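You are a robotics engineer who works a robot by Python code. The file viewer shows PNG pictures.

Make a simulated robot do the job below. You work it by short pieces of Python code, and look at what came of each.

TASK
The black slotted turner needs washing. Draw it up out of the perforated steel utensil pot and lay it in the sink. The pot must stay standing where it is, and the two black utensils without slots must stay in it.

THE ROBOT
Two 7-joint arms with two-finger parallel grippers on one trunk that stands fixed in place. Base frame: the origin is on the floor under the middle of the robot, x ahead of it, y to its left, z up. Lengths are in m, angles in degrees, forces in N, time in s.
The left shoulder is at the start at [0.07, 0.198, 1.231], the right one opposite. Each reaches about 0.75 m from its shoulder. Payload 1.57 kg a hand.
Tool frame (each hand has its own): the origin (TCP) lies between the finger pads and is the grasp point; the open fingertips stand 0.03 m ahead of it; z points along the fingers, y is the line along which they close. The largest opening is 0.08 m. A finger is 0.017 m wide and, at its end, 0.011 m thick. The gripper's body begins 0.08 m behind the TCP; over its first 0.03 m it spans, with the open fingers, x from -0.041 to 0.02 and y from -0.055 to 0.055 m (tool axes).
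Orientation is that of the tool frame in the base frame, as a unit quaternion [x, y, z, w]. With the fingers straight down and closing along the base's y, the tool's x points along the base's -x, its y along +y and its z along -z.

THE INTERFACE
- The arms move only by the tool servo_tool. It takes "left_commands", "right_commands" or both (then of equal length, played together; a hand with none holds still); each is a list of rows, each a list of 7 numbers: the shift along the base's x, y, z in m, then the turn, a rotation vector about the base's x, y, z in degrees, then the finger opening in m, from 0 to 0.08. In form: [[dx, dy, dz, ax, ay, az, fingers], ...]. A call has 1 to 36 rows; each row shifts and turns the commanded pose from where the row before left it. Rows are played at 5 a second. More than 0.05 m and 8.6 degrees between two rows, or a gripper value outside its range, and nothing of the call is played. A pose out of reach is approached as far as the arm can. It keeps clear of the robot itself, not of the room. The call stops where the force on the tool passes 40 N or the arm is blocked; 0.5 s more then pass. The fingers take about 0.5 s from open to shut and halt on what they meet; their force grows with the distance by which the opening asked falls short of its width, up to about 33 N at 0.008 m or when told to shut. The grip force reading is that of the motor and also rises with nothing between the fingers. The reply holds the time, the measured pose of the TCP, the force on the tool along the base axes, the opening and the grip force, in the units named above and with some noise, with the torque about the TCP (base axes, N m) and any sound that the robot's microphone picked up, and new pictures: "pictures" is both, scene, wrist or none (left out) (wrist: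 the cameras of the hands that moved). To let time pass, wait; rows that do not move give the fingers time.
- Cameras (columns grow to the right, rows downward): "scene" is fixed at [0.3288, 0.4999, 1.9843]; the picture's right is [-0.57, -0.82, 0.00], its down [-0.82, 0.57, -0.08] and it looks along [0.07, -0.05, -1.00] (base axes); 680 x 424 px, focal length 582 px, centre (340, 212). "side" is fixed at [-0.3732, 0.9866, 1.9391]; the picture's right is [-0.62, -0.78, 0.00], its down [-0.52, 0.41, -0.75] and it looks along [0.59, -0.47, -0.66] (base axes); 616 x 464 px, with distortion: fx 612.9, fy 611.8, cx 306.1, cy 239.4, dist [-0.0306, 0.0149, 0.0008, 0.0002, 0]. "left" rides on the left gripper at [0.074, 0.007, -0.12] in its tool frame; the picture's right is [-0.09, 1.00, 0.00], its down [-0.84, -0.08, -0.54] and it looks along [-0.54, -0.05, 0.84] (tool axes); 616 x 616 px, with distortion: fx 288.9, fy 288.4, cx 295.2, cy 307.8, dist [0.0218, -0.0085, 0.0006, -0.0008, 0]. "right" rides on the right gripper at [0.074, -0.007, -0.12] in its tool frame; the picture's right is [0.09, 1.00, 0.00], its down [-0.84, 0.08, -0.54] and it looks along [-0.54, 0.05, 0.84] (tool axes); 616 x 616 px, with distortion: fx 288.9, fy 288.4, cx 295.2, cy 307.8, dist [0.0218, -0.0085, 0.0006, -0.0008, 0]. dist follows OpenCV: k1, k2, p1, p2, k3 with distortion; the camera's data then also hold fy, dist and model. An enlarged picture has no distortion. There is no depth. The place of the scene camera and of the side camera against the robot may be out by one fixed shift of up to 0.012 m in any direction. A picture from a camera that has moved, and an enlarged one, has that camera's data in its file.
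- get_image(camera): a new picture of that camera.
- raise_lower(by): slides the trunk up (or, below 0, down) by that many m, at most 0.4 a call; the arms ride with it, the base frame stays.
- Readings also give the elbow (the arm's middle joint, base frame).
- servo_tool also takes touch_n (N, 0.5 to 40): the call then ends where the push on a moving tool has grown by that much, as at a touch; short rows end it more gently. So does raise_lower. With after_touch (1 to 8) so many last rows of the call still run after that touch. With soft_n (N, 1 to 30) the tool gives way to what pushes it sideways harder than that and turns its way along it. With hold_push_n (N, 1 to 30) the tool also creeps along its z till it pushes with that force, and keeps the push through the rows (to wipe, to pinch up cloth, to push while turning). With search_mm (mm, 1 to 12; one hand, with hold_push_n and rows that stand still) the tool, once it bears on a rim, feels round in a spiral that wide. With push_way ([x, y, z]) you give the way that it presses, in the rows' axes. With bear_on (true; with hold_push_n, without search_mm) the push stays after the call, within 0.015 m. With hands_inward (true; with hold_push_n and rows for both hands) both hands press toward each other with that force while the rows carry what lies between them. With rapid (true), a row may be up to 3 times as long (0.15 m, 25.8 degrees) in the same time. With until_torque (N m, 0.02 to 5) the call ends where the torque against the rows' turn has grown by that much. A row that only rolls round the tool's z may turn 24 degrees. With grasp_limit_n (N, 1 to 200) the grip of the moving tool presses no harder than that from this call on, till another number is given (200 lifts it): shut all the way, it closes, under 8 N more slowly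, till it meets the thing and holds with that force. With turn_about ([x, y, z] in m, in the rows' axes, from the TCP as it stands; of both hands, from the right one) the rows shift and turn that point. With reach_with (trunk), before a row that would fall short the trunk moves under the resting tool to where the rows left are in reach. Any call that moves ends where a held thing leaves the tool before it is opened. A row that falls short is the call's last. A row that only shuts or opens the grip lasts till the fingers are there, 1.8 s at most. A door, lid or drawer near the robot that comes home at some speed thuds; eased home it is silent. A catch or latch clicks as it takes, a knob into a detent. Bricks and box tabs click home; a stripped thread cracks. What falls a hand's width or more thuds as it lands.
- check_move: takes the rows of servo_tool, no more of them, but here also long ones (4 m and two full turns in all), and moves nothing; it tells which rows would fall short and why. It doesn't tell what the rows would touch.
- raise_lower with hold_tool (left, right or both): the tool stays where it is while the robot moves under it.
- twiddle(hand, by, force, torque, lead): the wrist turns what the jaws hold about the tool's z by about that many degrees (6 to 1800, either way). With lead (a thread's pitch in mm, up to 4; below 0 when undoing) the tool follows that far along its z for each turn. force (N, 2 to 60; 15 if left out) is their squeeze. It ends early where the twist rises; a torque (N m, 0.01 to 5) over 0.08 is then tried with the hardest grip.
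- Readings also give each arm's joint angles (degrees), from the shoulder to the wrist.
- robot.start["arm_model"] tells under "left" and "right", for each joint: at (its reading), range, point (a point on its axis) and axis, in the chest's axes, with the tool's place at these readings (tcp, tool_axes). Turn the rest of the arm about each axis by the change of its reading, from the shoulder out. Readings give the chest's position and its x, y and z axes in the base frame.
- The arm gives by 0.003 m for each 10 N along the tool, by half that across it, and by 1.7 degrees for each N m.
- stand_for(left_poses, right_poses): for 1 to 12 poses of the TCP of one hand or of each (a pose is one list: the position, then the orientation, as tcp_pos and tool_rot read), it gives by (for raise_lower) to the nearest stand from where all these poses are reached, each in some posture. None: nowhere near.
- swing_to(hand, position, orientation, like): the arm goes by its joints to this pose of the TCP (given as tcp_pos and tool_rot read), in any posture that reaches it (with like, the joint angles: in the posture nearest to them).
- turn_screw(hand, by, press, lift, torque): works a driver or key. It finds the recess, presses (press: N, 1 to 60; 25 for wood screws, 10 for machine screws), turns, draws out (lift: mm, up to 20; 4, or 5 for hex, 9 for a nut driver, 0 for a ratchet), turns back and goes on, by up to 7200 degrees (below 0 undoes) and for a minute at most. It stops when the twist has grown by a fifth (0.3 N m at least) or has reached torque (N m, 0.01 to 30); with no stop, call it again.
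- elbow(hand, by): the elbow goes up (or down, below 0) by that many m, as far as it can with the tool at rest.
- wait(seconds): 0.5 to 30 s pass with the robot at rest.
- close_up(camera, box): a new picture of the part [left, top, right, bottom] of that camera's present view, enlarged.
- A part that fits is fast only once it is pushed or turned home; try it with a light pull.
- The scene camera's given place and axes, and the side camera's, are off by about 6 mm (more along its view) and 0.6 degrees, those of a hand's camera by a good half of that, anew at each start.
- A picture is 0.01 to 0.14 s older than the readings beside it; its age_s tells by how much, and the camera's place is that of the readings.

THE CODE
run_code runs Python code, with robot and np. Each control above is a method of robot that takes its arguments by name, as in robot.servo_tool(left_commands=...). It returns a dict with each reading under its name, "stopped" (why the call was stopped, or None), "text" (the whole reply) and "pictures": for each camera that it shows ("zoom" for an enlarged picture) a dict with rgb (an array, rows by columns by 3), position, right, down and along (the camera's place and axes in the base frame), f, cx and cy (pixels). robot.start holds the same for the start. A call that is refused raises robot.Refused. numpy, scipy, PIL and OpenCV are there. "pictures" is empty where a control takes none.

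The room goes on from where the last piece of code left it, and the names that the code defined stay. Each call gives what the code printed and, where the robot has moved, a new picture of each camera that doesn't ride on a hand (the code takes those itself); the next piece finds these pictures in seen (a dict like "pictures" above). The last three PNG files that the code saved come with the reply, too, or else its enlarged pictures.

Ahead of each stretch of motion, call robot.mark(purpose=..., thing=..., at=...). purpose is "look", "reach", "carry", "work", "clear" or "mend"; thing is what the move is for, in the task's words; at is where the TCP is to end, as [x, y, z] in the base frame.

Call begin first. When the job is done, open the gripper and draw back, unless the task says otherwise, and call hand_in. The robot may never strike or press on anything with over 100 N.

Request:
begin()

```text
The code runs in /workdir/runs/start0.
time: 0.0
left_tcp_pos: [0.2858, 0.4019, 1.2102]
left_tool_rot: [0.0, 1.0, -0.001, -0.001]
left_contact_force: [0.6, 0.4, 0.8]
left_torque: [-0.02, 0.01, 0.01]
left_opening: 0.08
left_gripper_force: 0.0
left_joint angles: [43.1, 124.8, -16.3, 121.7, 128.5, -101.3, 17.6]
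left_elbow: [-0.0043, 0.409, 1.3506]
right_tcp_pos: [0.3884, 0.0445, 1.3588]
right_tool_rot: [0.0, 1.0, 0.0, -0.001]
right_contact_force: [-0.2, 0.8, 0.0]
right_torque: [0.03, 0.0, 0.03]
right_opening: 0.08
right_gripper_force: 0.0
right_joint angles: [143.8, -3.0, -93.1, 53.5, 139.6, -114.8, 66.5]
right_elbow: [0.2181, -0.162, 1.4293]
trunk travel left (down, up): [-0.804, 0.136]
chest position: [0.0011, 0.0011, 1.2305]
chest axes: [[1.0, 0.0004, -0.0016], [-0.0004, 1.0, -0.0015], [0.0016, 0.0015, 1.0]]
at 0 s; pictures: scene, side
```

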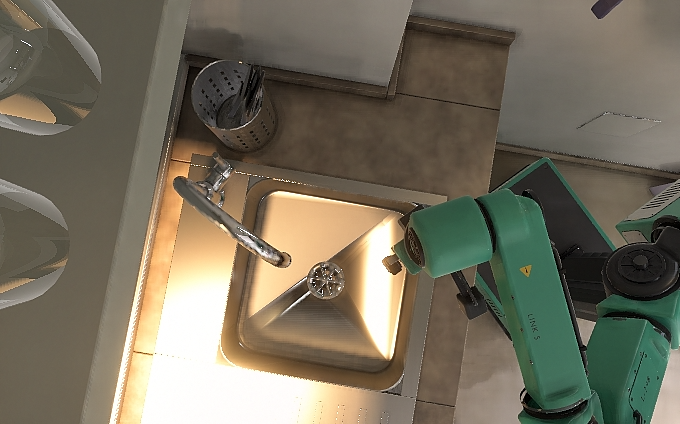

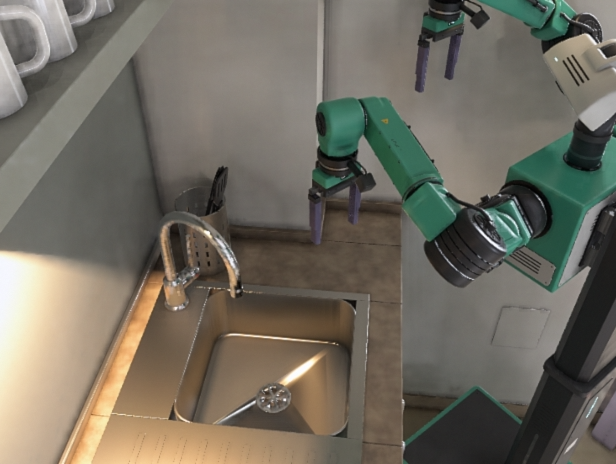

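```python
print(robot.start.keys())
for k,v in robot.start['pictures'].items():
    print(k,{a:b for a,b in v.items() if a!='rgb'})
from PIL import Image
a=robot.close_up(camera='scene',box=[170,40,310,170])
b=robot.close_up(camera='side',box=[150,150,270,290])
print(a['text'])
Image.fromarray(a['pictures']['zoom']['rgb']).save('a.png')
Image.fromarray(b['pictures']['zoom']['rgb']).save('b.png')
for r in (a,b): print({k:v for k,v in r['pictures']['zoom'].items() if k!='rgb'}, r['pictures']['zoom']['rgb'].shape)
print(robot.start['arm_model'])
```

```text
dict_keys(['stopped', 'text', 'time', 'left_tcp_pos', 'left_tool_rot', 'left_contact_force', 'left_torque', 'left_opening', 'left_gripper_force', 'left_joint angles', 'left_elbow', 'right_tcp_pos', 'right_tool_rot', 'right_contact_force', 'right_torque', 'right_opening', 'right_gripper_force', 'right_joint angles', 'right_elbow', 'trunk travel left (down, up)', 'chest position', 'chest axes', 'pictures', 'arm_model'])
scene {'position': array([0.3288, 0.4999, 1.9843]), 'right': array([-0.5731, -0.8195,  0.    ]), 'down': array([-0.8169,  0.5713, -0.0795]), 'along': array([ 0.0651, -0.0455, -0.9968]), 'f': 582.5, 'cx': 340.0, 'cy': 212.0, 'age_s': 0.103}
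right {'position': array([0.3168, 0.0379, 1.4789]), 'right': array([-9.420e-02,  9.955e-01,  1.000e-04]), 'down': array([0.8373, 0.0793, 0.541 ]), 'along': array([ 0.5386,  0.051 , -0.841 ]), 'f': 288.9, 'cx': 295.2, 'cy': 307.8, 'fy': 288.4, 'dist': array([ 0.0218, -0.0085,  0.0006, -0.0008,  0.    ]), 'model': 'radial', 'age_s': 0.095}
left {'position': array([0.2119, 0.4091, 1.3309]), 'right': array([0.0911, 0.9958, 0.    ]), 'down': array([ 0.8372, -0.0765,  0.5415]), 'along': array([ 0.5393, -0.0493, -0.8407]), 'f': 288.9, 'cx': 295.2, 'cy': 307.8, 'fy': 288.4, 'dist': array([ 0.0218, -0.0085,  0.0006, -0.0008,  0.    ]), 'model': 'radial', 'age_s': 0.101}
side {'position': array([-0.3732,  0.9866,  1.9391]), 'right': array([-0.6232, -0.7821,  0.    ]), 'down': array([-0.518 ,  0.4128, -0.7492]), 'along': array([ 0.5859, -0.4669, -0.6624]), 'f': 612.9, 'cx': 306.1, 'cy': 239.4, 'fy': 611.8, 'dist': array([-0.0306,  0.0149,  0.0008,  0.0002,  0.    ]), 'model': 'radial', 'age_s': 0.083}
3.26 times; it has an f, cx and cy of its own
{'position': array([0.3288, 0.4999, 1.9843]), 'right': array([-0.5731, -0.8195,  0.    ]), 'down': array([-0.8169,  0.5713, -0.0795]), 'along': array([ 0.0651, -0.0455, -0.9968]), 'f': 1899.7, 'cx': 666.2, 'cy': 561.0, 'age_s': 0.103} (424, 680, 3)
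{'position': array([-0.3732,  0.9866,  1.9391]), 'right': array([-0.6232, -0.7821,  0.    ]), 'down': array([-0.518 ,  0.4128, -0.7492]), 'along': array([ 0.5859, -0.4669, -0.6624]), 'f': 2014.4, 'cx': 624.5, 'cy': 295.1, 'age_s': 0.083} (462, 616, 3)
{'left': {'at': [43.11, 124.81, -16.3, 121.75, 128.49, -101.25, 17.56], 'range': [[-66.0, 170.0], [-23.0, 147.0], [-147.0, 147.0], [2.0, 144.0], [-164.0, 164.0], [-115.0, 115.0], [-172.0, 172.0]], 'point': [[0.0681, 0.1316, 0.0006], [0.0681, 0.1965, 0.0007], [0.0388, 0.258, 0.032], [-0.0057, 0.4059, 0.1186], [0.0829, 0.4006, 0.1535], [0.2814, 0.3979, 0.1918], [0.2816, 0.398, 0.1368]], 'axis': [[0.0, -1.0, -0.0015], [0.729, -0.001, 0.6845], [0.3907, -0.8204, -0.4174], [0.3348, 0.549, -0.7658], [-0.9347, 0.2961, -0.1965], [-0.3014, -0.9535, -0.0027], [-0.0021, -0.0021, 1.0]], 'slides': [False, False, False, False, False, False, False], 'tcp': [0.2819, 0.3984, -0.0182], 'tool_axes': [[-1.0, -0.0003, -0.0021], [-0.0003, 1.0, 0.0021], [0.0021, 0.0021, -1.0]]}, 'right': {'at': [143.76, -2.95, -93.05, 53.51, 139.58, -114.81, 66.55], 'range': [[-66.0, 170.0], [-23.0, 147.0], [-147.0, 147.0], [2.0, 144.0], [-164.0, 164.0], [-115.0, 115.0], [-172.0, 172.0]], 'point': [[0.0681, -0.1354, 0.0002], [0.0681, -0.2003, 0.0001], [0.1122, -0.1965, 0.0606], [0.2156, -0.16, 0.1996], [0.2614, -0.0994, 0.2573], [0.384, 0.039, 0.3393], [0.3841, 0.0391, 0.2843]], 'axis': [[0.0, -1.0, -0.0015], [0.8075, 0.0009, -0.5899], [0.5891, 0.0503, 0.8065], [-0.808, 0.0523, 0.5869], [0.3604, 0.8318, 0.4222], [0.9173, -0.3981, 0.0011], [0.0022, 0.0021, -1.0]], 'slides': [False, False, False, False, False, False, False], 'tcp': [0.3845, 0.0395, 0.1293], 'tool_axes': [[-1.0, 0.0001, -0.0022], [0.0001, 1.0, 0.0021], [0.0022, 0.0021, -1.0]]}}
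at 0 s; pictures: a.png, b.png
```

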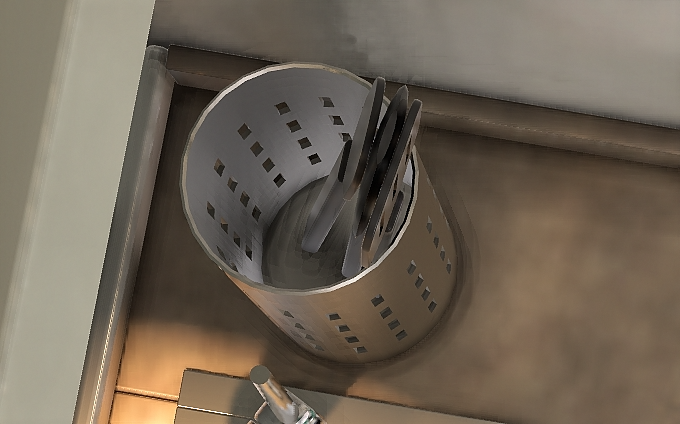

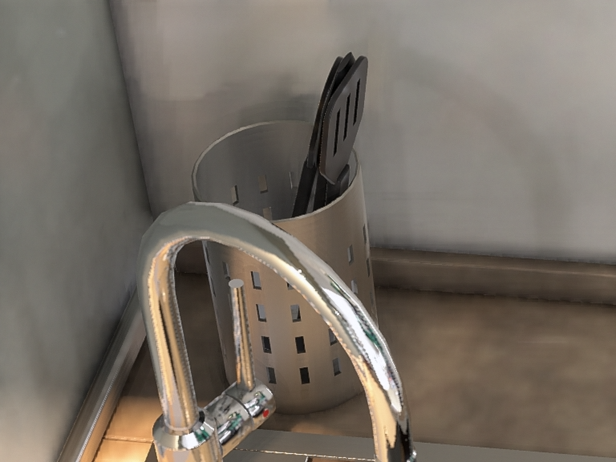

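```python
a=robot.close_up(camera='scene',box=[215,55,295,135])
b=robot.close_up(camera='side',box=[185,155,255,225])
Image.fromarray(a['pictures']['zoom']['rgb']).resize((1360,848),Image.LANCZOS).save('a.png')
Image.fromarray(b['pictures']['zoom']['rgb']).resize((1232,924),Image.LANCZOS).save('b.png')
for r in (a,b): print({k:v for k,v in r['pictures']['zoom'].items() if k!='rgb'}, r['pictures']['zoom']['rgb'].shape)
L=robot.get_image(camera='left')['pictures']['left'];R=robot.get_image(camera='right')['pictures']['right']
Image.fromarray(np.hstack([L['rgb'],R['rgb']])).save('c.png')
ZA=a['pictures']['zoom'];ZB=b['pictures']['zoom']
```

```text
{'position': array([0.3288, 0.4999, 1.9843]), 'right': array([-0.5731, -0.8195,  0.    ]), 'down': array([-0.8169,  0.5713, -0.0795]), 'along': array([ 0.0651, -0.0455, -0.9968]), 'f': 3087.1, 'cx': 790.5, 'cy': 832.1, 'age_s': 0.103} (424, 680, 3)
{'position': array([-0.3732,  0.9866,  1.9391]), 'right': array([-0.6232, -0.7821,  0.    ]), 'down': array([-0.518 ,  0.4128, -0.7492]), 'along': array([ 0.5859, -0.4669, -0.6624]), 'f': 4026.2, 'cx': 874.2, 'cy': 556.7, 'age_s': 0.083} (462, 616, 3)
at 0 s; pictures: a.png, b.png, c.png
```

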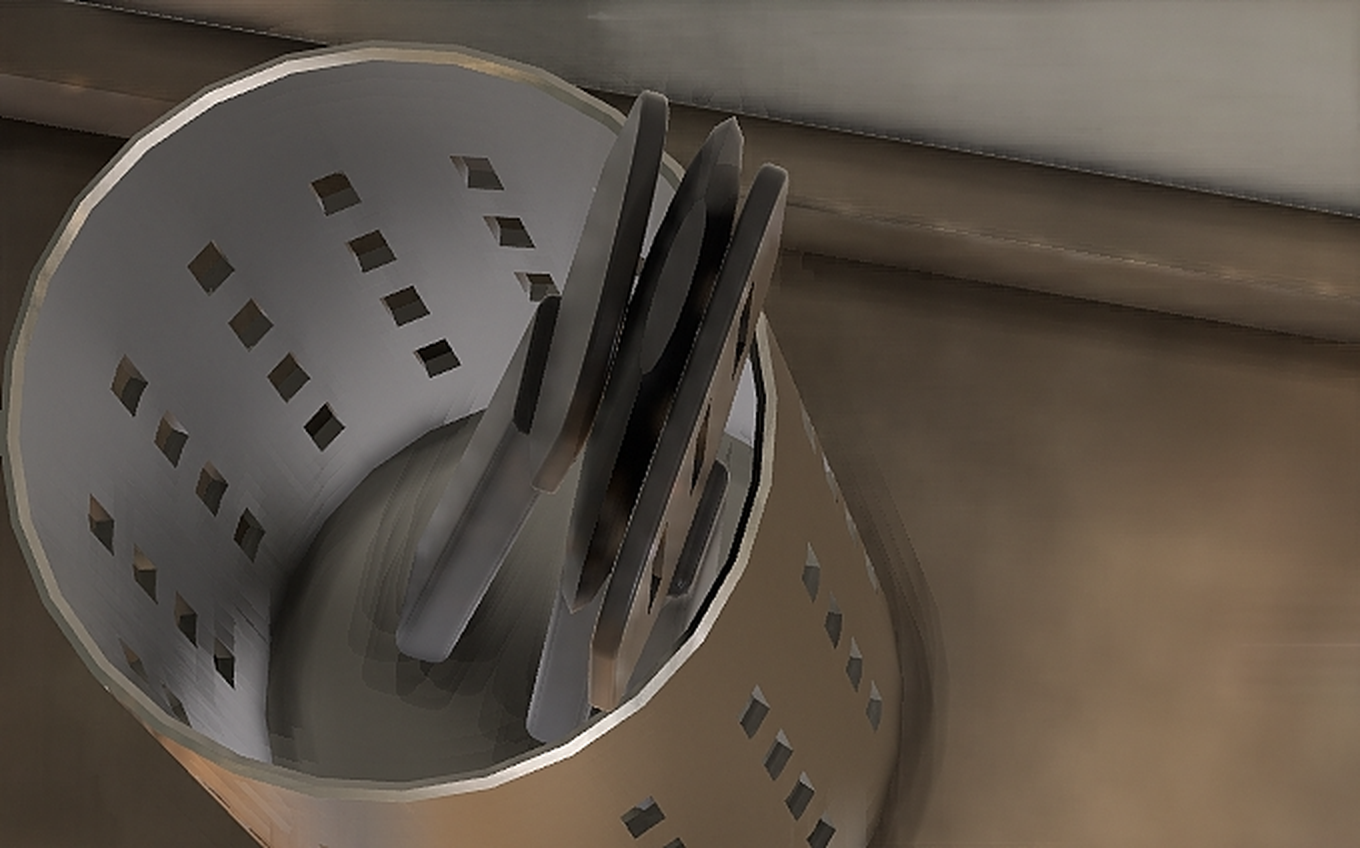

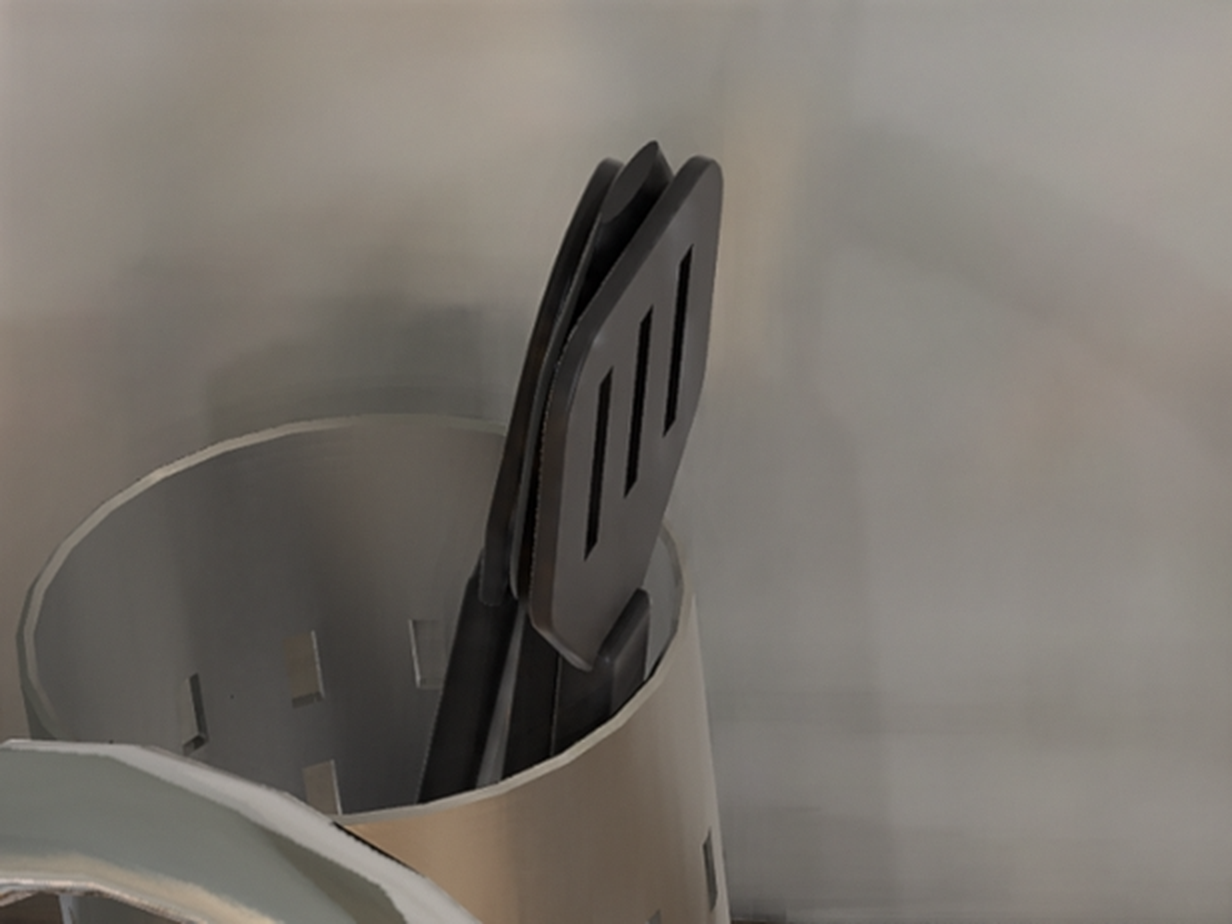

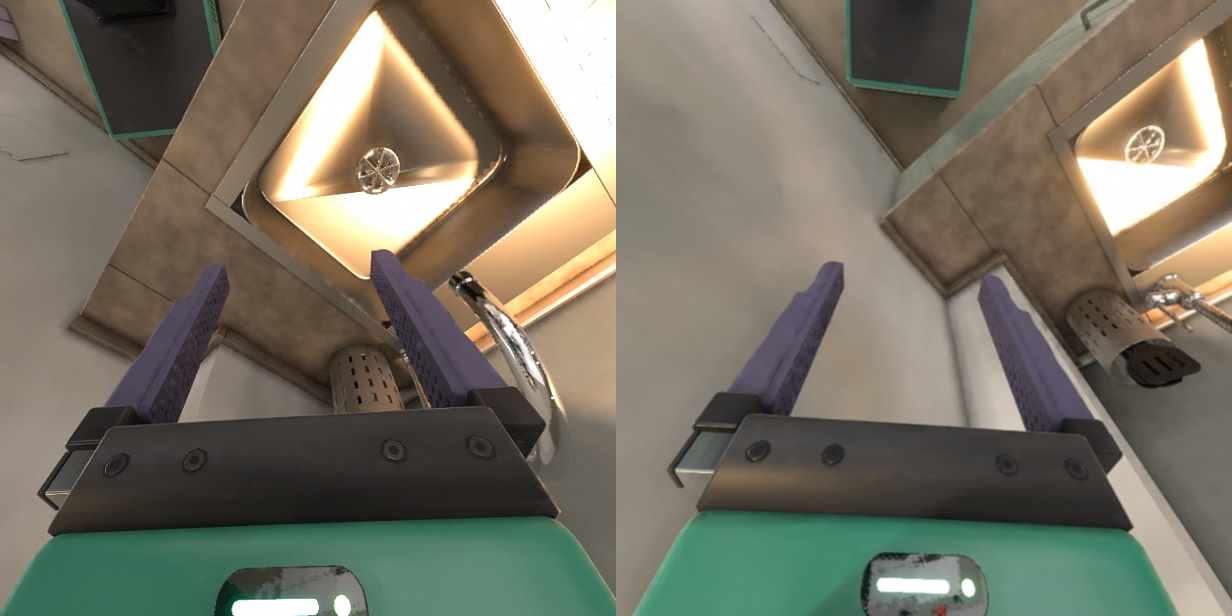

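```python
c=robot.close_up(camera='right',box=[485,315,595,405])
ZC=c['pictures']['zoom']
print({k:v for k,v in ZC.items() if k!='rgb'},ZC['rgb'].shape)
im=(255*(ZC['rgb']/255.)**0.6).astype(np.uint8)
Image.fromarray(im).resize((im.shape[1]*2,im.shape[0]*2),Image.LANCZOS).save('c.png')
for Z,n in ((ZA,'a'),(ZB,'b')):
    im=(255*(Z['rgb']/255.)**0.6).astype(np.uint8)
    Image.fromarray(im).resize((im.shape[1]*2,im.shape[0]*2),Image.LANCZOS).save(n+'.png')
```

```text
{'position': array([0.3168, 0.0379, 1.4789]), 'right': array([-9.420e-02,  9.955e-01,  1.000e-04]), 'down': array([0.8373, 0.0793, 0.541 ]), 'along': array([ 0.5386,  0.051 , -0.841 ]), 'f': 1644.3, 'cx': -1071.6, 'cy': 13.9, 'age_s': 0.095} (616, 616, 3)
at 0 s; pictures: c.png, a.png, b.png
```

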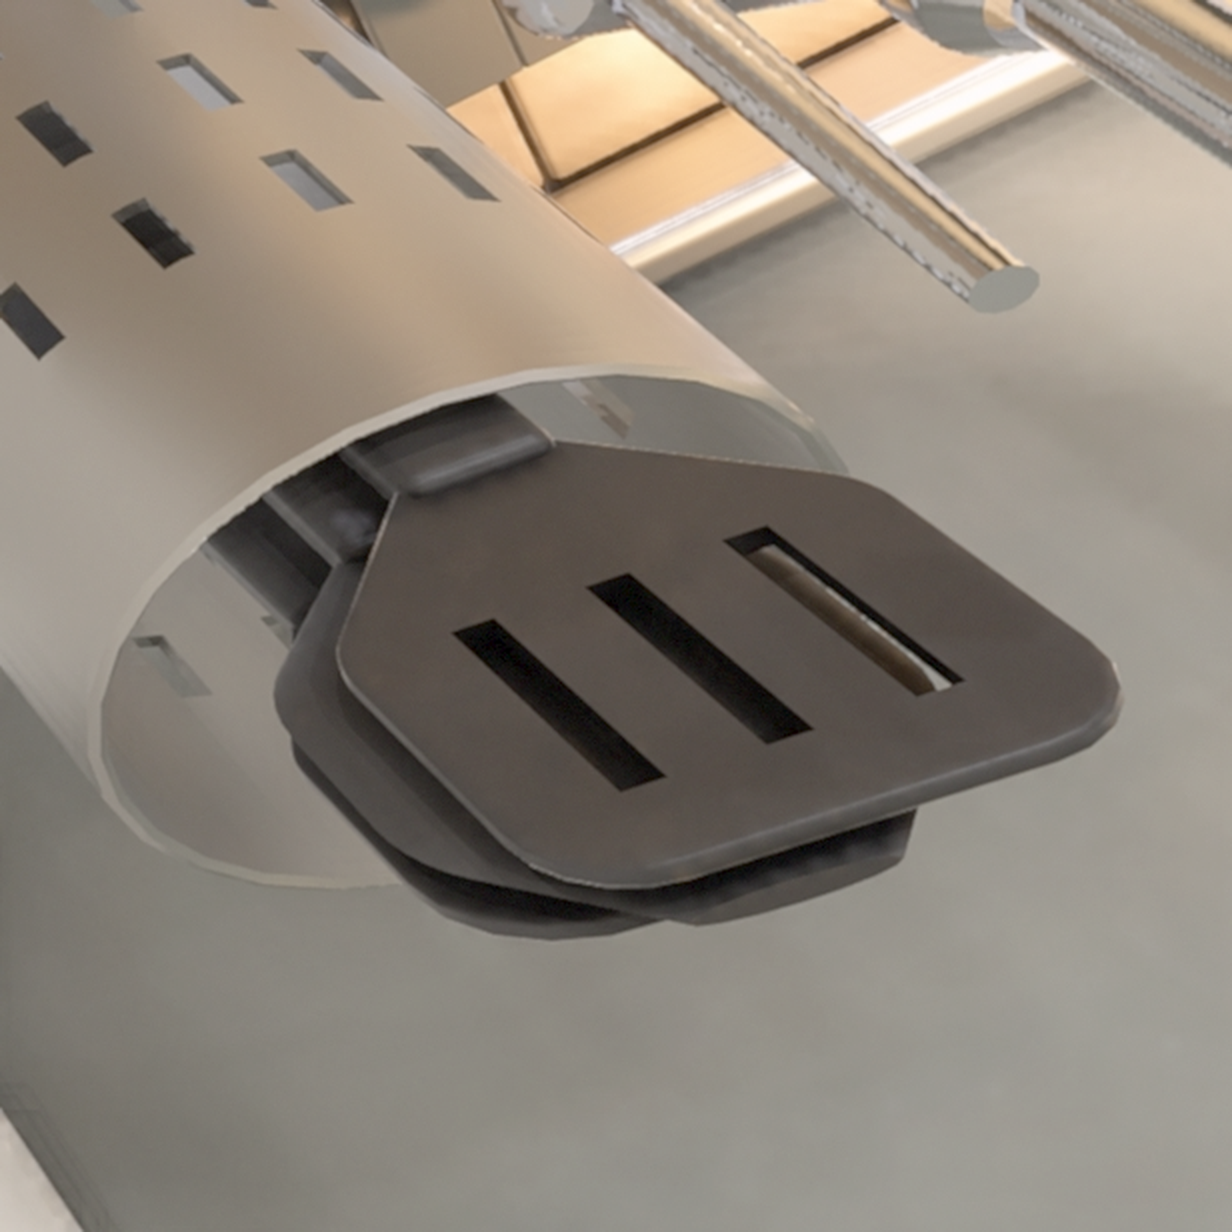

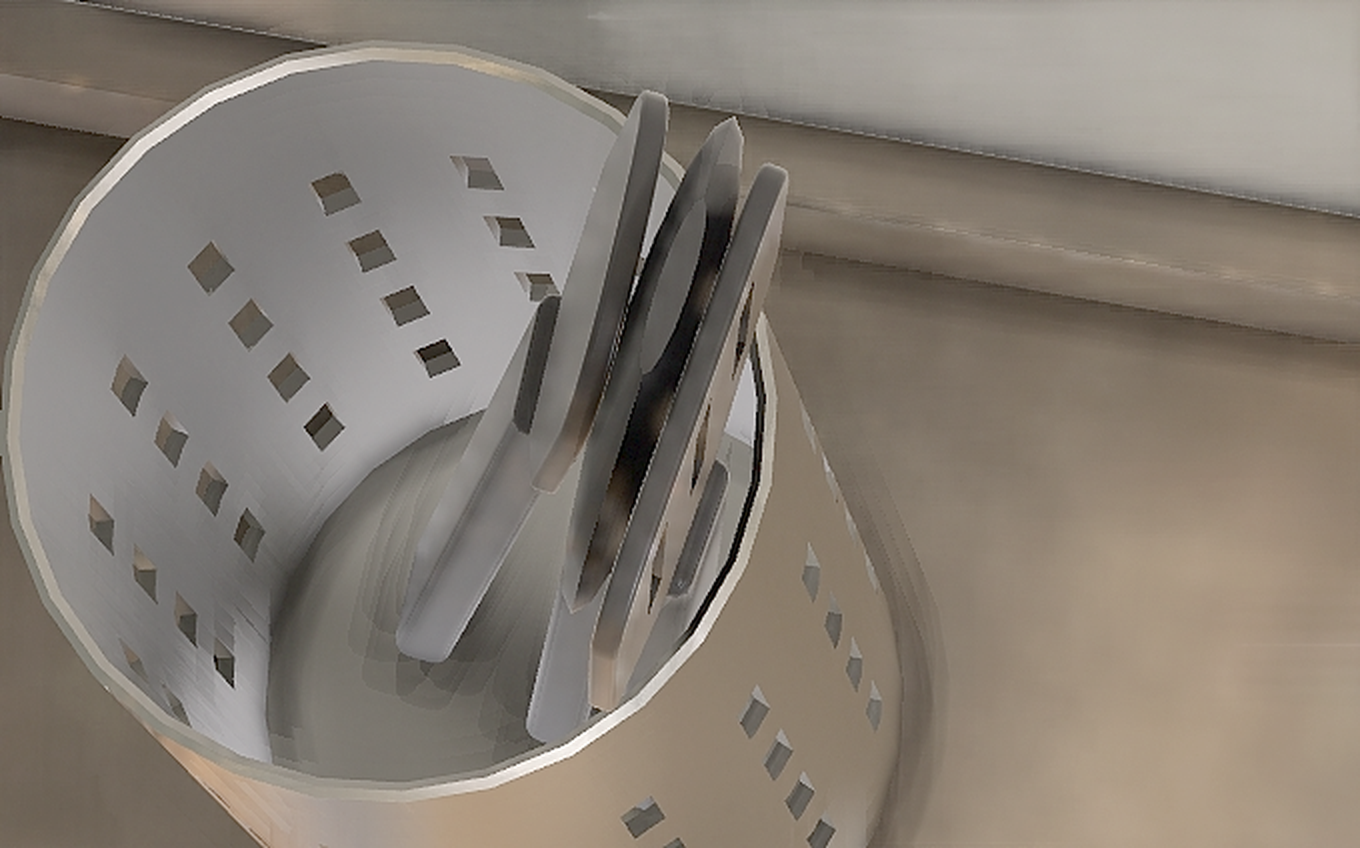

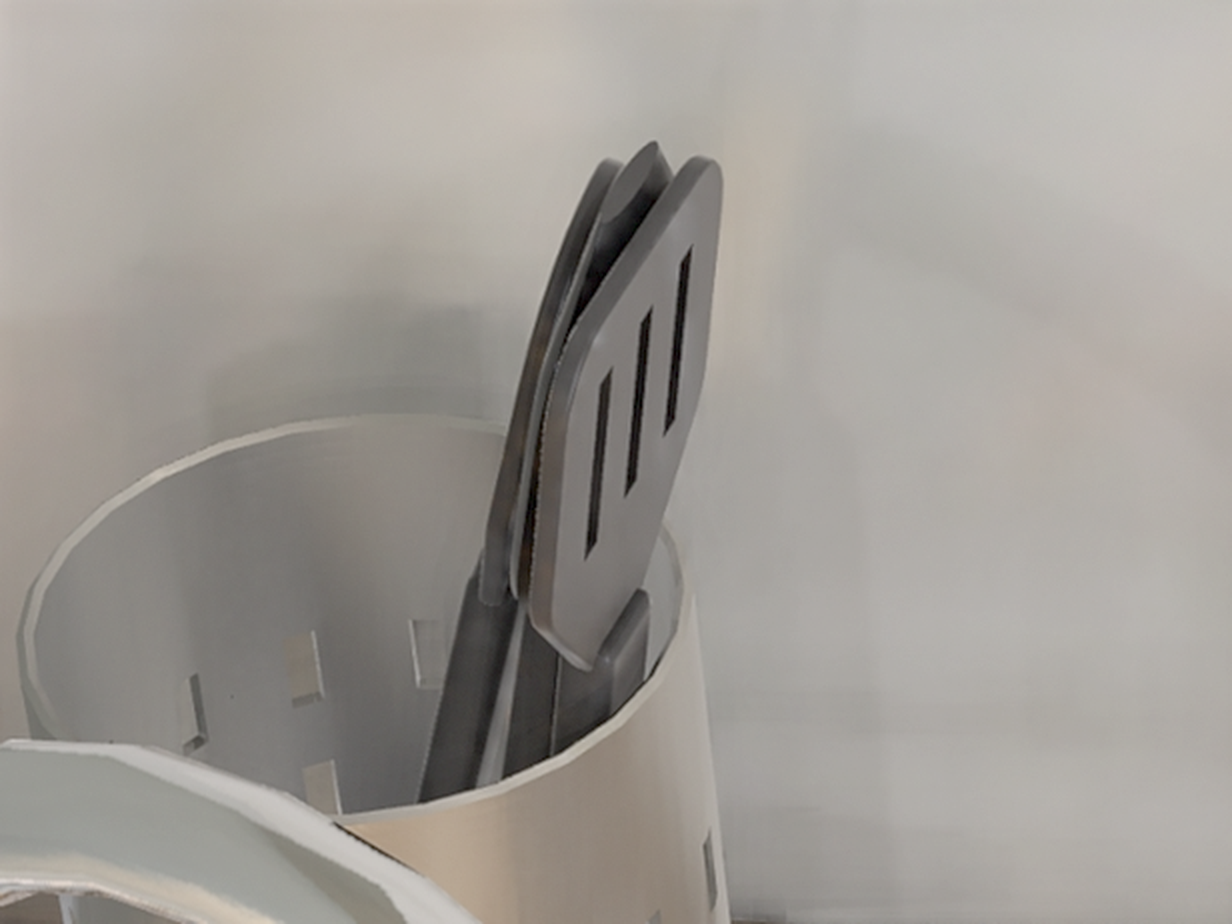

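```python
import cv2
from scipy.spatial.transform import Rotation as Rot
np.set_printoptions(precision=4,suppress=True)
def ray(C,u,v,s=1):
    u=(u+0.5)/s-0.5;v=(v+0.5)/s-0.5
    x=(u-C['cx'])/C['f'];y=(v-C['cy'])/C.get('fy',C['f'])
    if 'dist' in C and C['dist'] is not None:
        K=np.array([[C['f'],0,C['cx']],[0,C['fy'],C['cy']],[0,0,1]])
        x,y=cv2.undistortPoints(np.array([[[u,v]]],float),K,np.array(C['dist']))[0,0]
    d=x*C['right']+y*C['down']+C['along']
    return np.array(C['position']),d/np.linalg.norm(d)
def tri(*rs):
    A=np.zeros((3,3));b=np.zeros(3)
    for o,d in rs:
        M=np.eye(3)-np.outer(d,d);A+=M;b+=M@o
    p=np.linalg.solve(A,b)
    return p,np.array([np.linalg.norm(np.cross(p-o,d)) for o,d in rs])
def proj(C,p,s=1):
    q=np.array(p)-C['position'];z=q@C['along'];x=q@C['right']/z;y=q@C['down']/z
    if 'dist' in C:
        k1,k2,p1,p2,k3=C['dist'];r2=x*x+y*y;k=1+k1*r2+k2*r2*r2
        x,y=x*k+2*p1*x*y+p2*(r2+2*x*x),y*k+p1*(r2+2*y*y)+2*p2*x*y
    return (np.stack([C['f']*x+C['cx'],C.get('fy',C['f'])*y+C['cy']],-1)+0.5)*s-0.5
def onz(r,z):
    o,d=r;return o+d*(z-o[2])/d[2]
pc={'1b-':(453,633),'1b+':(494,619),'1t-':(622,791),'1t+':(665,776),'2b-':(587,587),'2b+':(630,573),'2t-':(768,743),'2t+':(812,729),'3b-':(724,540),'3b+':(768,526),'3t-':(920,696),'3t+':(964,682)}
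pb={'3t+':(602,380),'3t-':(612,367),'3b+':(585,561),'3b-':(596,546),'2t+':(642,319),'2t-':(652,305),'2b+':(625,498),'2b-':(636,484),'1t+':(682,258),'1t-':(692,245),'1b+':(665,437),'1b-':(676,422)}
P={}
for k in pc:
    p,e=tri(ray(ZC,*pc[k],2),ray(ZB,*pb[k],2));P[k]=p;print(k,p,e,proj(ZA,p,2))
S=robot.start['pictures']
print('drain',tri(ray(S['scene'],325,280),ray(S['side'],274,398),ray(S['left'],378,171),ray(S['right'],1145-616,146)))
print('spout',tri(ray(S['scene'],285,260),ray(S['side'],236,294),ray(S['left'],459,279)))
print('sink frame corner', tri(ray(S['scene'],447,196),ray(S['side'],370,294),ray(S['left'],205,207),ray(S['right'],1047-616,134)))
print('counter corner', tri(ray(S['scene'],515,34),ray(S['left'],68,328),ray(S['right'],880-616,223)))
print('wall corner', tri(ray(S['scene'],388,98),ray(S['left'],224,327),ray(S['right'],1004-616,253)))
```

```text
1b- [0.6074 0.4418 1.1232] [0.0047 0.0047] [794.8431 314.0978]
1b+ [0.6041 0.4459 1.1237] [0.0045 0.0045] [783.315  347.9632]
1t- [0.6025 0.4374 1.1601] [0.0041 0.0041] [807.2387 243.9635]
1t+ [0.5992 0.4412 1.1607] [0.0038 0.0038] [796.9765 277.8328]
2b- [0.5972 0.4564 1.123 ] [0.0048 0.0048] [750.3817 429.9864]
2b+ [0.5938 0.4605 1.1237] [0.0045 0.0045] [739.2191 463.7828]
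2t- [0.5923 0.4519 1.1601] [0.0041 0.0041] [761.8611 364.1123]
2t+ [0.5891 0.4557 1.1606] [0.0039 0.0039] [751.2604 397.81  ]
3b- [0.5869 0.471  1.123 ] [0.0048 0.0048] [706.8297 545.8844]
3b+ [0.5835 0.4751 1.1236] [0.0046 0.0046] [695.585  579.9842]
3t- [0.5819 0.4664 1.1602] [0.0043 0.0043] [716.361  485.4077]
3t+ [0.5788 0.4701 1.1608] [0.0041 0.0041] [706.1471 517.9626]
drain (array([0.3069, 0.55  , 0.7485]), array([0.0034, 0.0096, 0.0057, 0.0089]))
spout (array([0.3744, 0.5726, 1.0479]), array([0.003 , 0.0024, 0.0022]))
sink frame corner (array([0.307 , 0.2672, 0.9019]), array([0.0033, 0.0096, 0.0047, 0.0072]))
counter corner (array([ 0.4821, -0.0078,  0.9254]), array([0.0019, 0.0046, 0.0029]))
wall corner (array([0.5244, 0.2515, 0.902 ]), array([0.0006, 0.0068, 0.0063]))
at 0 s; pictures: none, as the robot has not moved
```

```python
pts=np.array(list(P.values()));c0=pts.mean(0)
U,s,Vt=np.linalg.svd(pts-c0);nb=Vt[2]*np.sign(Vt[2][0])
lb=np.mean([P[k[0]+'t'+k[2]]-P[k] for k in P if k[1]=='b'],0);lb-=nb*(lb@nb);lb/=np.linalg.norm(lb)
wb=np.cross(lb,nb)
print(c0,'n',nb,'l',lb,'w',wb,s)
def onpl(r,c,n):
    o,d=r;return o+d*((c-o)@n)/(d@n)
# right cam: use own slot centre as the origin
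cc=np.mean([onpl(ray(ZC,*pc[k],2),c0,nb) for k in pc],0)
for q in [(395,495),(555,442),(345,625),(338,655),(355,695),(440,780),(520,857),(570,878),(650,882),(850,812),(1060,738),(1110,705),(1116,670),(1090,637),(980,558),(890,495),(850,477),(415,492),(545,447)]:
    p=onpl(ray(ZC,*q,2),c0,nb)-cc;print(q,'w %.4f l %.4f'%(p@wb,p@lb))
for k in pc:
    p=onpl(ray(ZC,*pc[k],2),c0,nb)-cc;print(k,'w %.4f l %.4f'%(p@wb,p@lb))
Image.fromarray(S['scene']['rgb']).resize((1360,848),Image.LANCZOS).save('a.png')
Image.fromarray(S['side']['rgb']).resize((1232,928),Image.LANCZOS).save('b.png')
Image.fromarray(S['right']['rgb']).resize((1232,1232),Image.LANCZOS).save('c.png')
```

```text
[0.593  0.4561 1.1419] n [0.8031 0.569  0.1768] l [-0.1289 -0.1238  0.9839] w [-0.5817  0.813   0.0261] [0.0653 0.0511 0.0005]
(395, 495) w -0.0118 l -0.0483
(555, 442) w 0.0100 l -0.0481
(345, 625) w -0.0305 l -0.0259
(338, 655) w -0.0342 l -0.0206
(355, 695) w -0.0364 l -0.0122
(440, 780) w -0.0361 l 0.0076
(520, 857) w -0.0355 l 0.0243
(570, 878) w -0.0328 l 0.0301
(650, 882) w -0.0259 l 0.0344
(850, 812) w -0.0021 l 0.0328
(1060, 738) w 0.0224 l 0.0312
(1110, 705) w 0.0296 l 0.0285
(1116, 670) w 0.0337 l 0.0234
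(1090, 637) w 0.0351 l 0.0171
(980, 558) w 0.0348 l -0.0013
(890, 495) w 0.0342 l -0.0172
(850, 477) w 0.0329 l -0.0228
(415, 492) w -0.0094 l -0.0475
(545, 447) w 0.0085 l -0.0478
1b- w -0.0205 l -0.0178
1b+ w -0.0151 l -0.0179
1t- w -0.0200 l 0.0187
1t+ w -0.0147 l 0.0184
2b- w -0.0029 l -0.0183
2b+ w 0.0026 l -0.0183
2t- w -0.0024 l 0.0182
2t+ w 0.0028 l 0.0181
3b- w 0.0147 l -0.0188
3b+ w 0.0202 l -0.0187
3t- w 0.0152 l 0.0181
3t+ w 0.0203 l 0.0181
at 0 s; pictures: a.png, b.png, c.png
```

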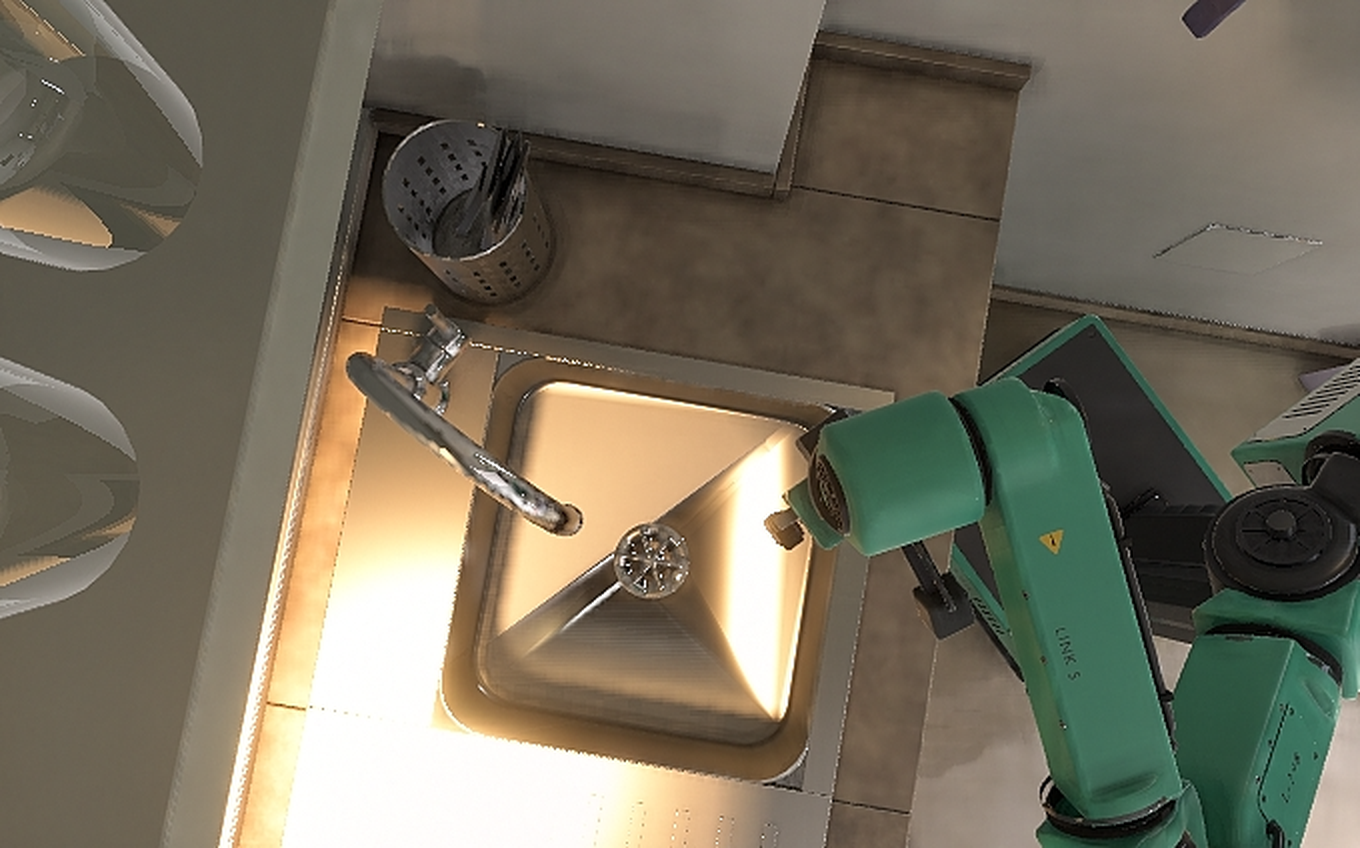

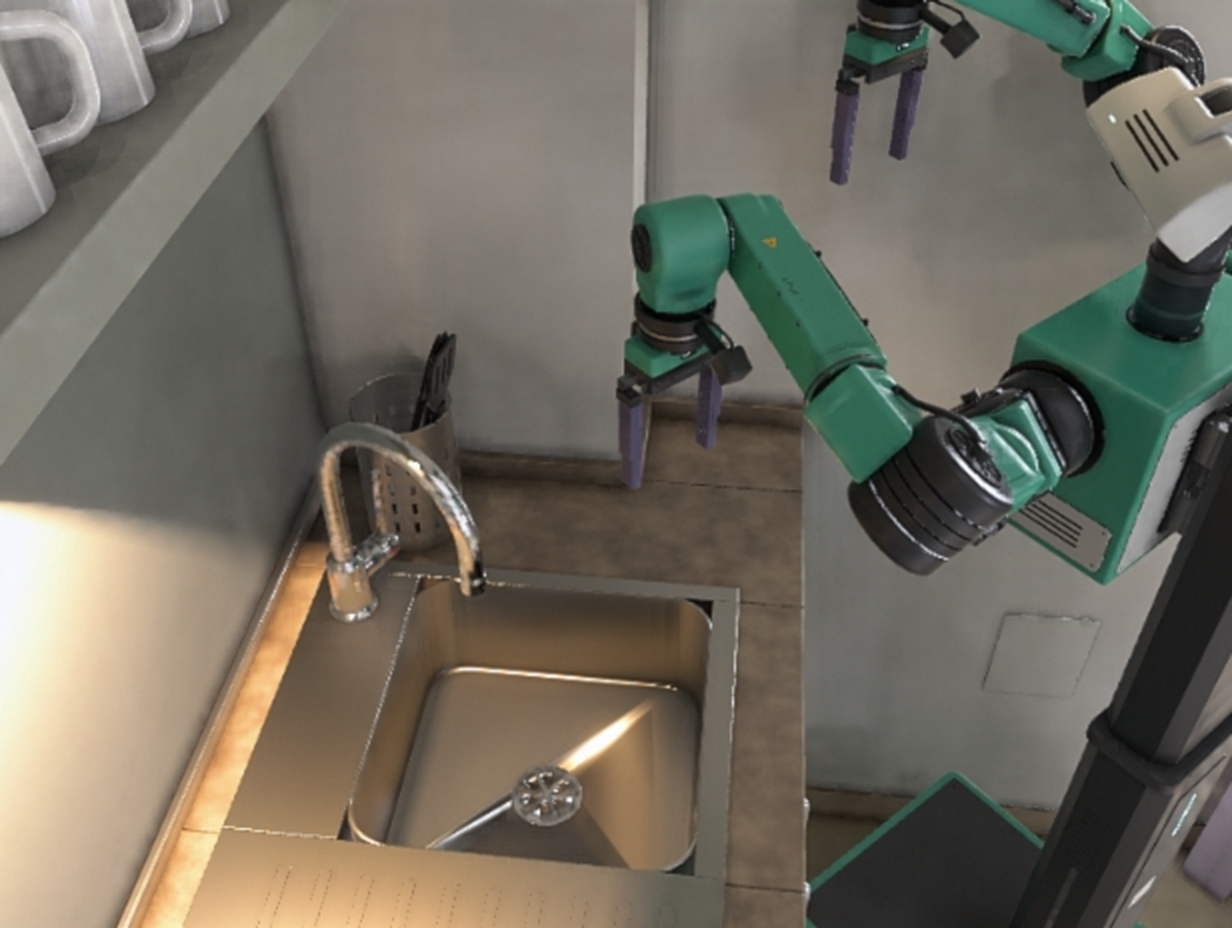

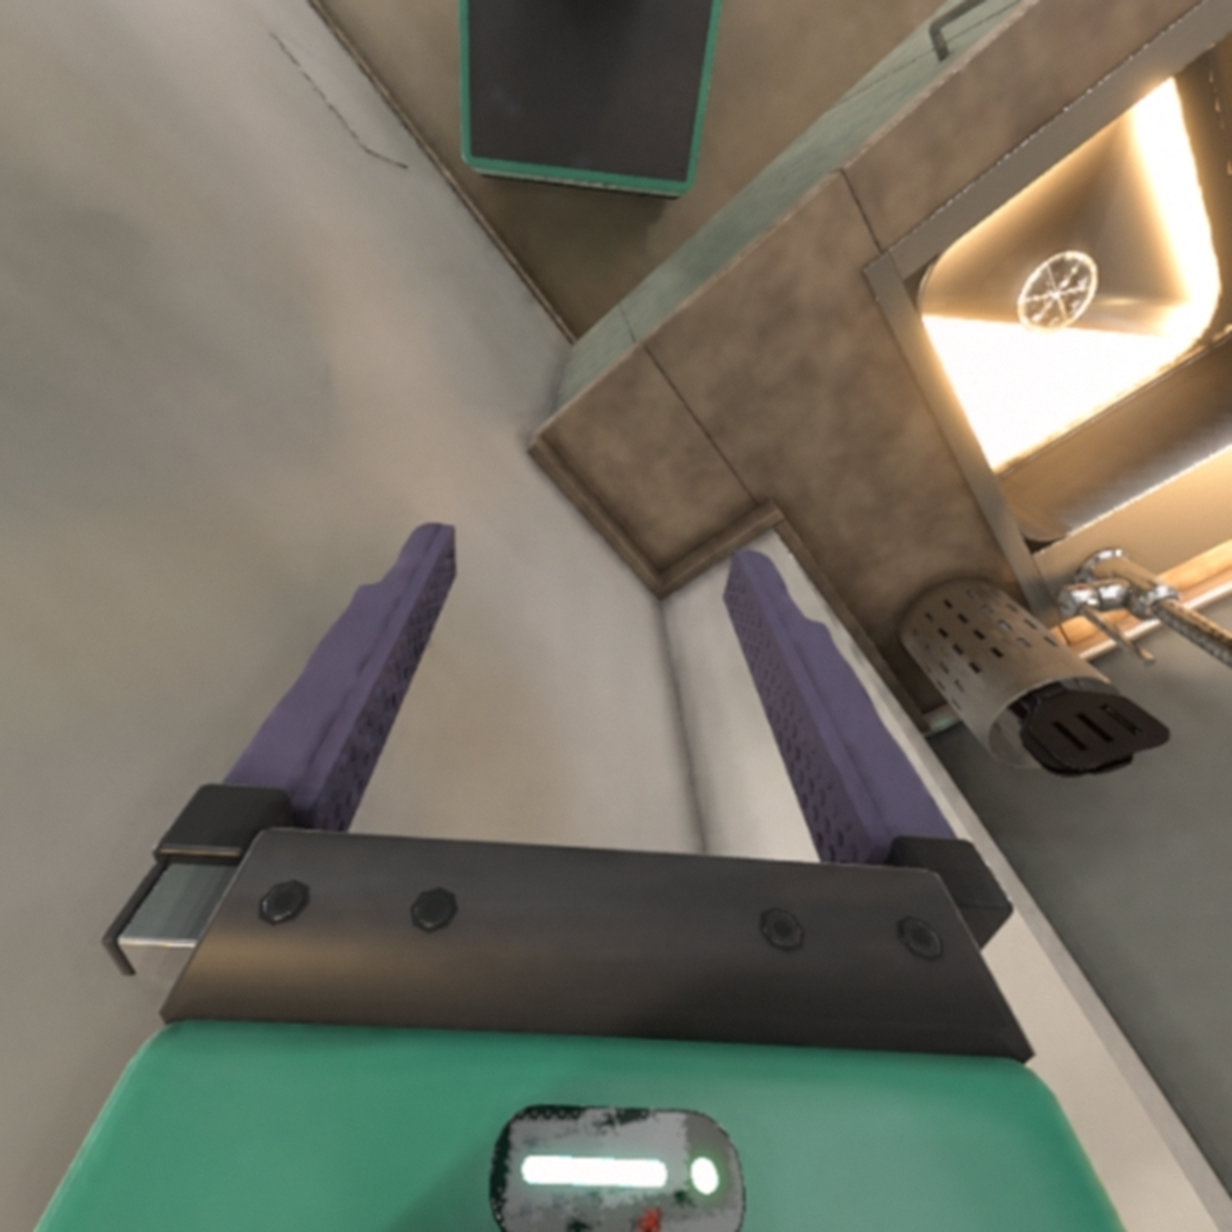

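```python
sc,sd=S['scene'],S['side']
def plane(C,a,b,s=2):
    o,d1=ray(C,*a,s);_,d2=ray(C,*b,s);n=np.cross(d1,d2);return o,n/np.linalg.norm(n)
e1=onz(ray(sc,1018,95,2),0.902);e2=onz(ray(sc,906,846,2),0.902)
uu=(e2-e1)/np.linalg.norm(e2-e1);nn=np.array([uu[1],-uu[0],0]);print('u',uu,'n',nn)
def nu(p): return np.array([p@nn,p@uu,p[2]])
def b(n,u,z): return n*nn+u*uu+np.array([0,0,z])
print('counter edge',nu(e1),nu(e2))
o,n=plane(sc,(384,0),(208,846))
for q in [(352,0),(265,112),(0,465)]: print('shelf lower edge',nu(onpl(ray(sd,*q,2),o,n)))
o,n=plane(sc,(328,0),(162,846))
for q in [(290,0),(150,160),(0,340)]: print('shelf upper edge',nu(onpl(ray(sd,*q,2),o,n)))
for nm,qs in {'sinkrim':[(500,355),(850,410),(800,787),(435,728)],'wall':[(775,170),(380,125),(815,60),(1018,95)]}.items():
    for q in qs: print(nm,nu(onz(ray(sc,*q,2),0.902)))
for q in [(416,578),(713,601),(693,876),(338,838)]: print('sinkrim side',nu(onz(ray(sd,*q,2),0.902)))
for q in [(540,385),(810,420),(780,745),(480,700),(652,561)]: print('floor',nu(onz(ray(sc,*q,2),0.755)))
print('lever',nu(tri(ray(ZC,1003,288,2),ray(sc,430,309,2))[0]))
print('tapbase',nu(onz(ray(sd,353,605,2),0.905)),'spout',nu(np.array([0.3744,0.5726,1.0479])))
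A=onz(ray(sd,353,605,2),0.905);B=np.array([0.3744,0.5726,1.0479]);n=np.cross(B-A,[0,0,1])
for q in [(325,470),(350,432),(385,440),(425,470),(460,520)]: print('arc',nu(onpl(ray(sd,*q,2),A,n)))
print('blade',nu(c0))
# pot rim
from scipy.optimize import least_squares
rimA=[(8,400),(45,270),(135,145),(270,68),(400,46),(520,72),(765,400),(745,560),(660,690),(540,762),(400,793),(240,765),(110,680),(30,540)]
rimB=[(22,630),(60,545),(170,465),(300,422),(420,415),(688,590),(665,672),(600,738),(480,795),(380,818)]
rimC=[(95,730),(120,640),(210,530),(370,425),(520,375),(680,372),(800,420),(130,830),(260,880)]
def res(x,C,q): return [np.linalg.norm(onz(ray(C,*a,2),x[2])[:2]-x[:2])-x[3] for a in q]
r=least_squares(lambda x:res(x,ZA,rimA)+res(x,ZB,rimB)+res(x,ZC,rimC),[0.63,0.48,1.08,0.055]);print('rim',r.x,nu(r.x[:3]),np.std(r.fun))
```

```text
u [-0.713   0.7012  0.    ] n [0.7012 0.713  0.    ]
counter edge [ 0.3363 -0.3332  0.902 ] [0.3363 0.3749 0.902 ]
shelf lower edge [0.7067 0.1392 1.6334]
shelf lower edge [0.7084 0.3204 1.635 ]
shelf lower edge [0.7127 0.6302 1.6335]
shelf upper edge [0.7038 0.2633 1.6785]
shelf upper edge [0.701  0.4771 1.6844]
shelf upper edge [0.7005 0.6191 1.685 ]
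sinkrim [ 0.7788 -0.0053  0.902 ]
sinkrim [ 0.4476 -0.0086  0.902 ]
sinkrim [0.4392 0.3391 0.902 ]
sinkrim [0.7762 0.3424 0.902 ]
wall [ 0.5531 -0.2226  0.902 ]
wall [ 0.9307 -0.2034  0.902 ]
wall [ 0.5325 -0.3349  0.902 ]
wall [ 0.3363 -0.3332  0.902 ]
sinkrim side [ 0.7748 -0.0109  0.902 ]
sinkrim side [ 0.4272 -0.0105  0.902 ]
sinkrim side [0.4306 0.3421 0.902 ]
sinkrim side [0.7723 0.3376 0.902 ]
floor [0.7573 0.0028 0.755 ]
floor [ 0.4688 -0.008   0.755 ]
floor [0.4463 0.3308 0.755 ]
floor [0.761  0.3373 0.755 ]
floor [0.6089 0.1661 0.755 ]
lever [ 0.8145 -0.0177  1.0595]
tapbase [0.836  0.0415 0.905 ] spout [0.6708 0.1346 1.0479]
arc [0.8362 0.0414 1.1098]
arc [0.7922 0.0662 1.1843]
arc [0.7498 0.0901 1.1975]
arc [0.7071 0.1141 1.1844]
arc [0.6736 0.133  1.1408]
blade [ 0.741  -0.103   1.1419]
rim [0.6417 0.4946 1.0823 0.0568] [ 0.8026 -0.1107  1.0823] 0.004331045550359385
at 0 s; pictures: none, as the robot has not moved
```

```python
def pose(r,h='left'): return np.array(r[h+'_tcp_pos']),Rot.from_quat(r[h+'_tool_rot'])
def mj(t): return t*t*(3-2*t)
def rows_from(ps,Rs,g):
    g=np.broadcast_to(g,len(ps)-1)
    return [list(map(float,np.r_[ps[i+1]-ps[i],(Rs[i+1]*Rs[i].inv()).as_rotvec(degrees=True),g[i]])) for i in range(len(ps)-1)]
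def line(p0,R0,p1,R1,n,g):
    rv=(R1*R0.inv()).as_rotvec();ss=mj(np.linspace(0,1,n+1))
    return rows_from([p0+(p1-p0)*s for s in ss],[Rot.from_rotvec(rv*s)*R0 for s in ss],g)
def mx(rows):
    a=np.array(rows);return np.linalg.norm(a[:,:3],axis=1).max(),np.linalg.norm(a[:,3:6],axis=1).max()
p0,R0=pose(robot.start)
Rg=Rot.from_matrix(np.c_[-lb,wb,nb])
ppre=c0-0.075*nb
rows1=line(p0,R0,ppre,Rg,20,0.08);print(ppre,mx(rows1))
pg=c0-0.02*nb
pl=pg+0.21*lb
def Rdown(head):  # head: direction handle->blade
    x=-head/np.linalg.norm(head);z=np.array([0,0,-1.]);return Rot.from_matrix(np.c_[x,np.cross(z,x),z])
def one(pa,Ra,pb_,Rb,g): return rows_from([pa,pb_],[Ra,Rb],g)
for head,pp in ((b(0.38,0.92,0),b(0.59,0.26,0.79)),(b(0.2,-0.98,0),b(0.56,0.07,0.79))):
    Rd=Rdown(head);ph=pp+[0,0,0.25]
    rr=rows1+one(ppre,Rg,pg,Rg,0.08)+one(pg,Rg,pl,Rg,0.08)+one(pl,Rg,ph,Rd,0.08)+one(ph,Rd,pp,Rd,0.08)
    print(robot.check_move(left_commands=rr)['text'])
```

```text
[0.5328 0.4135 1.1286] (np.float64(0.019463729312687573), np.float64(7.804212712395664))
left hand would fall short: row 9, 10, 11, 12, 13, 14, 15, 16, 17, 18, 19, 20, 21 (row 9: joint 4 at its end (1 is at the shoulder); short by 0.017 m and 7.0 degrees; another posture of the arm reaches the last pose; with reach_with the robot looks for a place from which the rows are in reach)
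left hand would fall short: row 9, 10, 11, 12, 13, 14, 15, 16, 17, 18, 19, 20, 21 (row 9: joint 4 at its end (1 is at the shoulder); short by 0.017 m and 7.0 degrees; another posture of the arm reaches the last pose; with reach_with the robot looks for a place from which the rows are in reach)
at 0 s; pictures: scene, side
```

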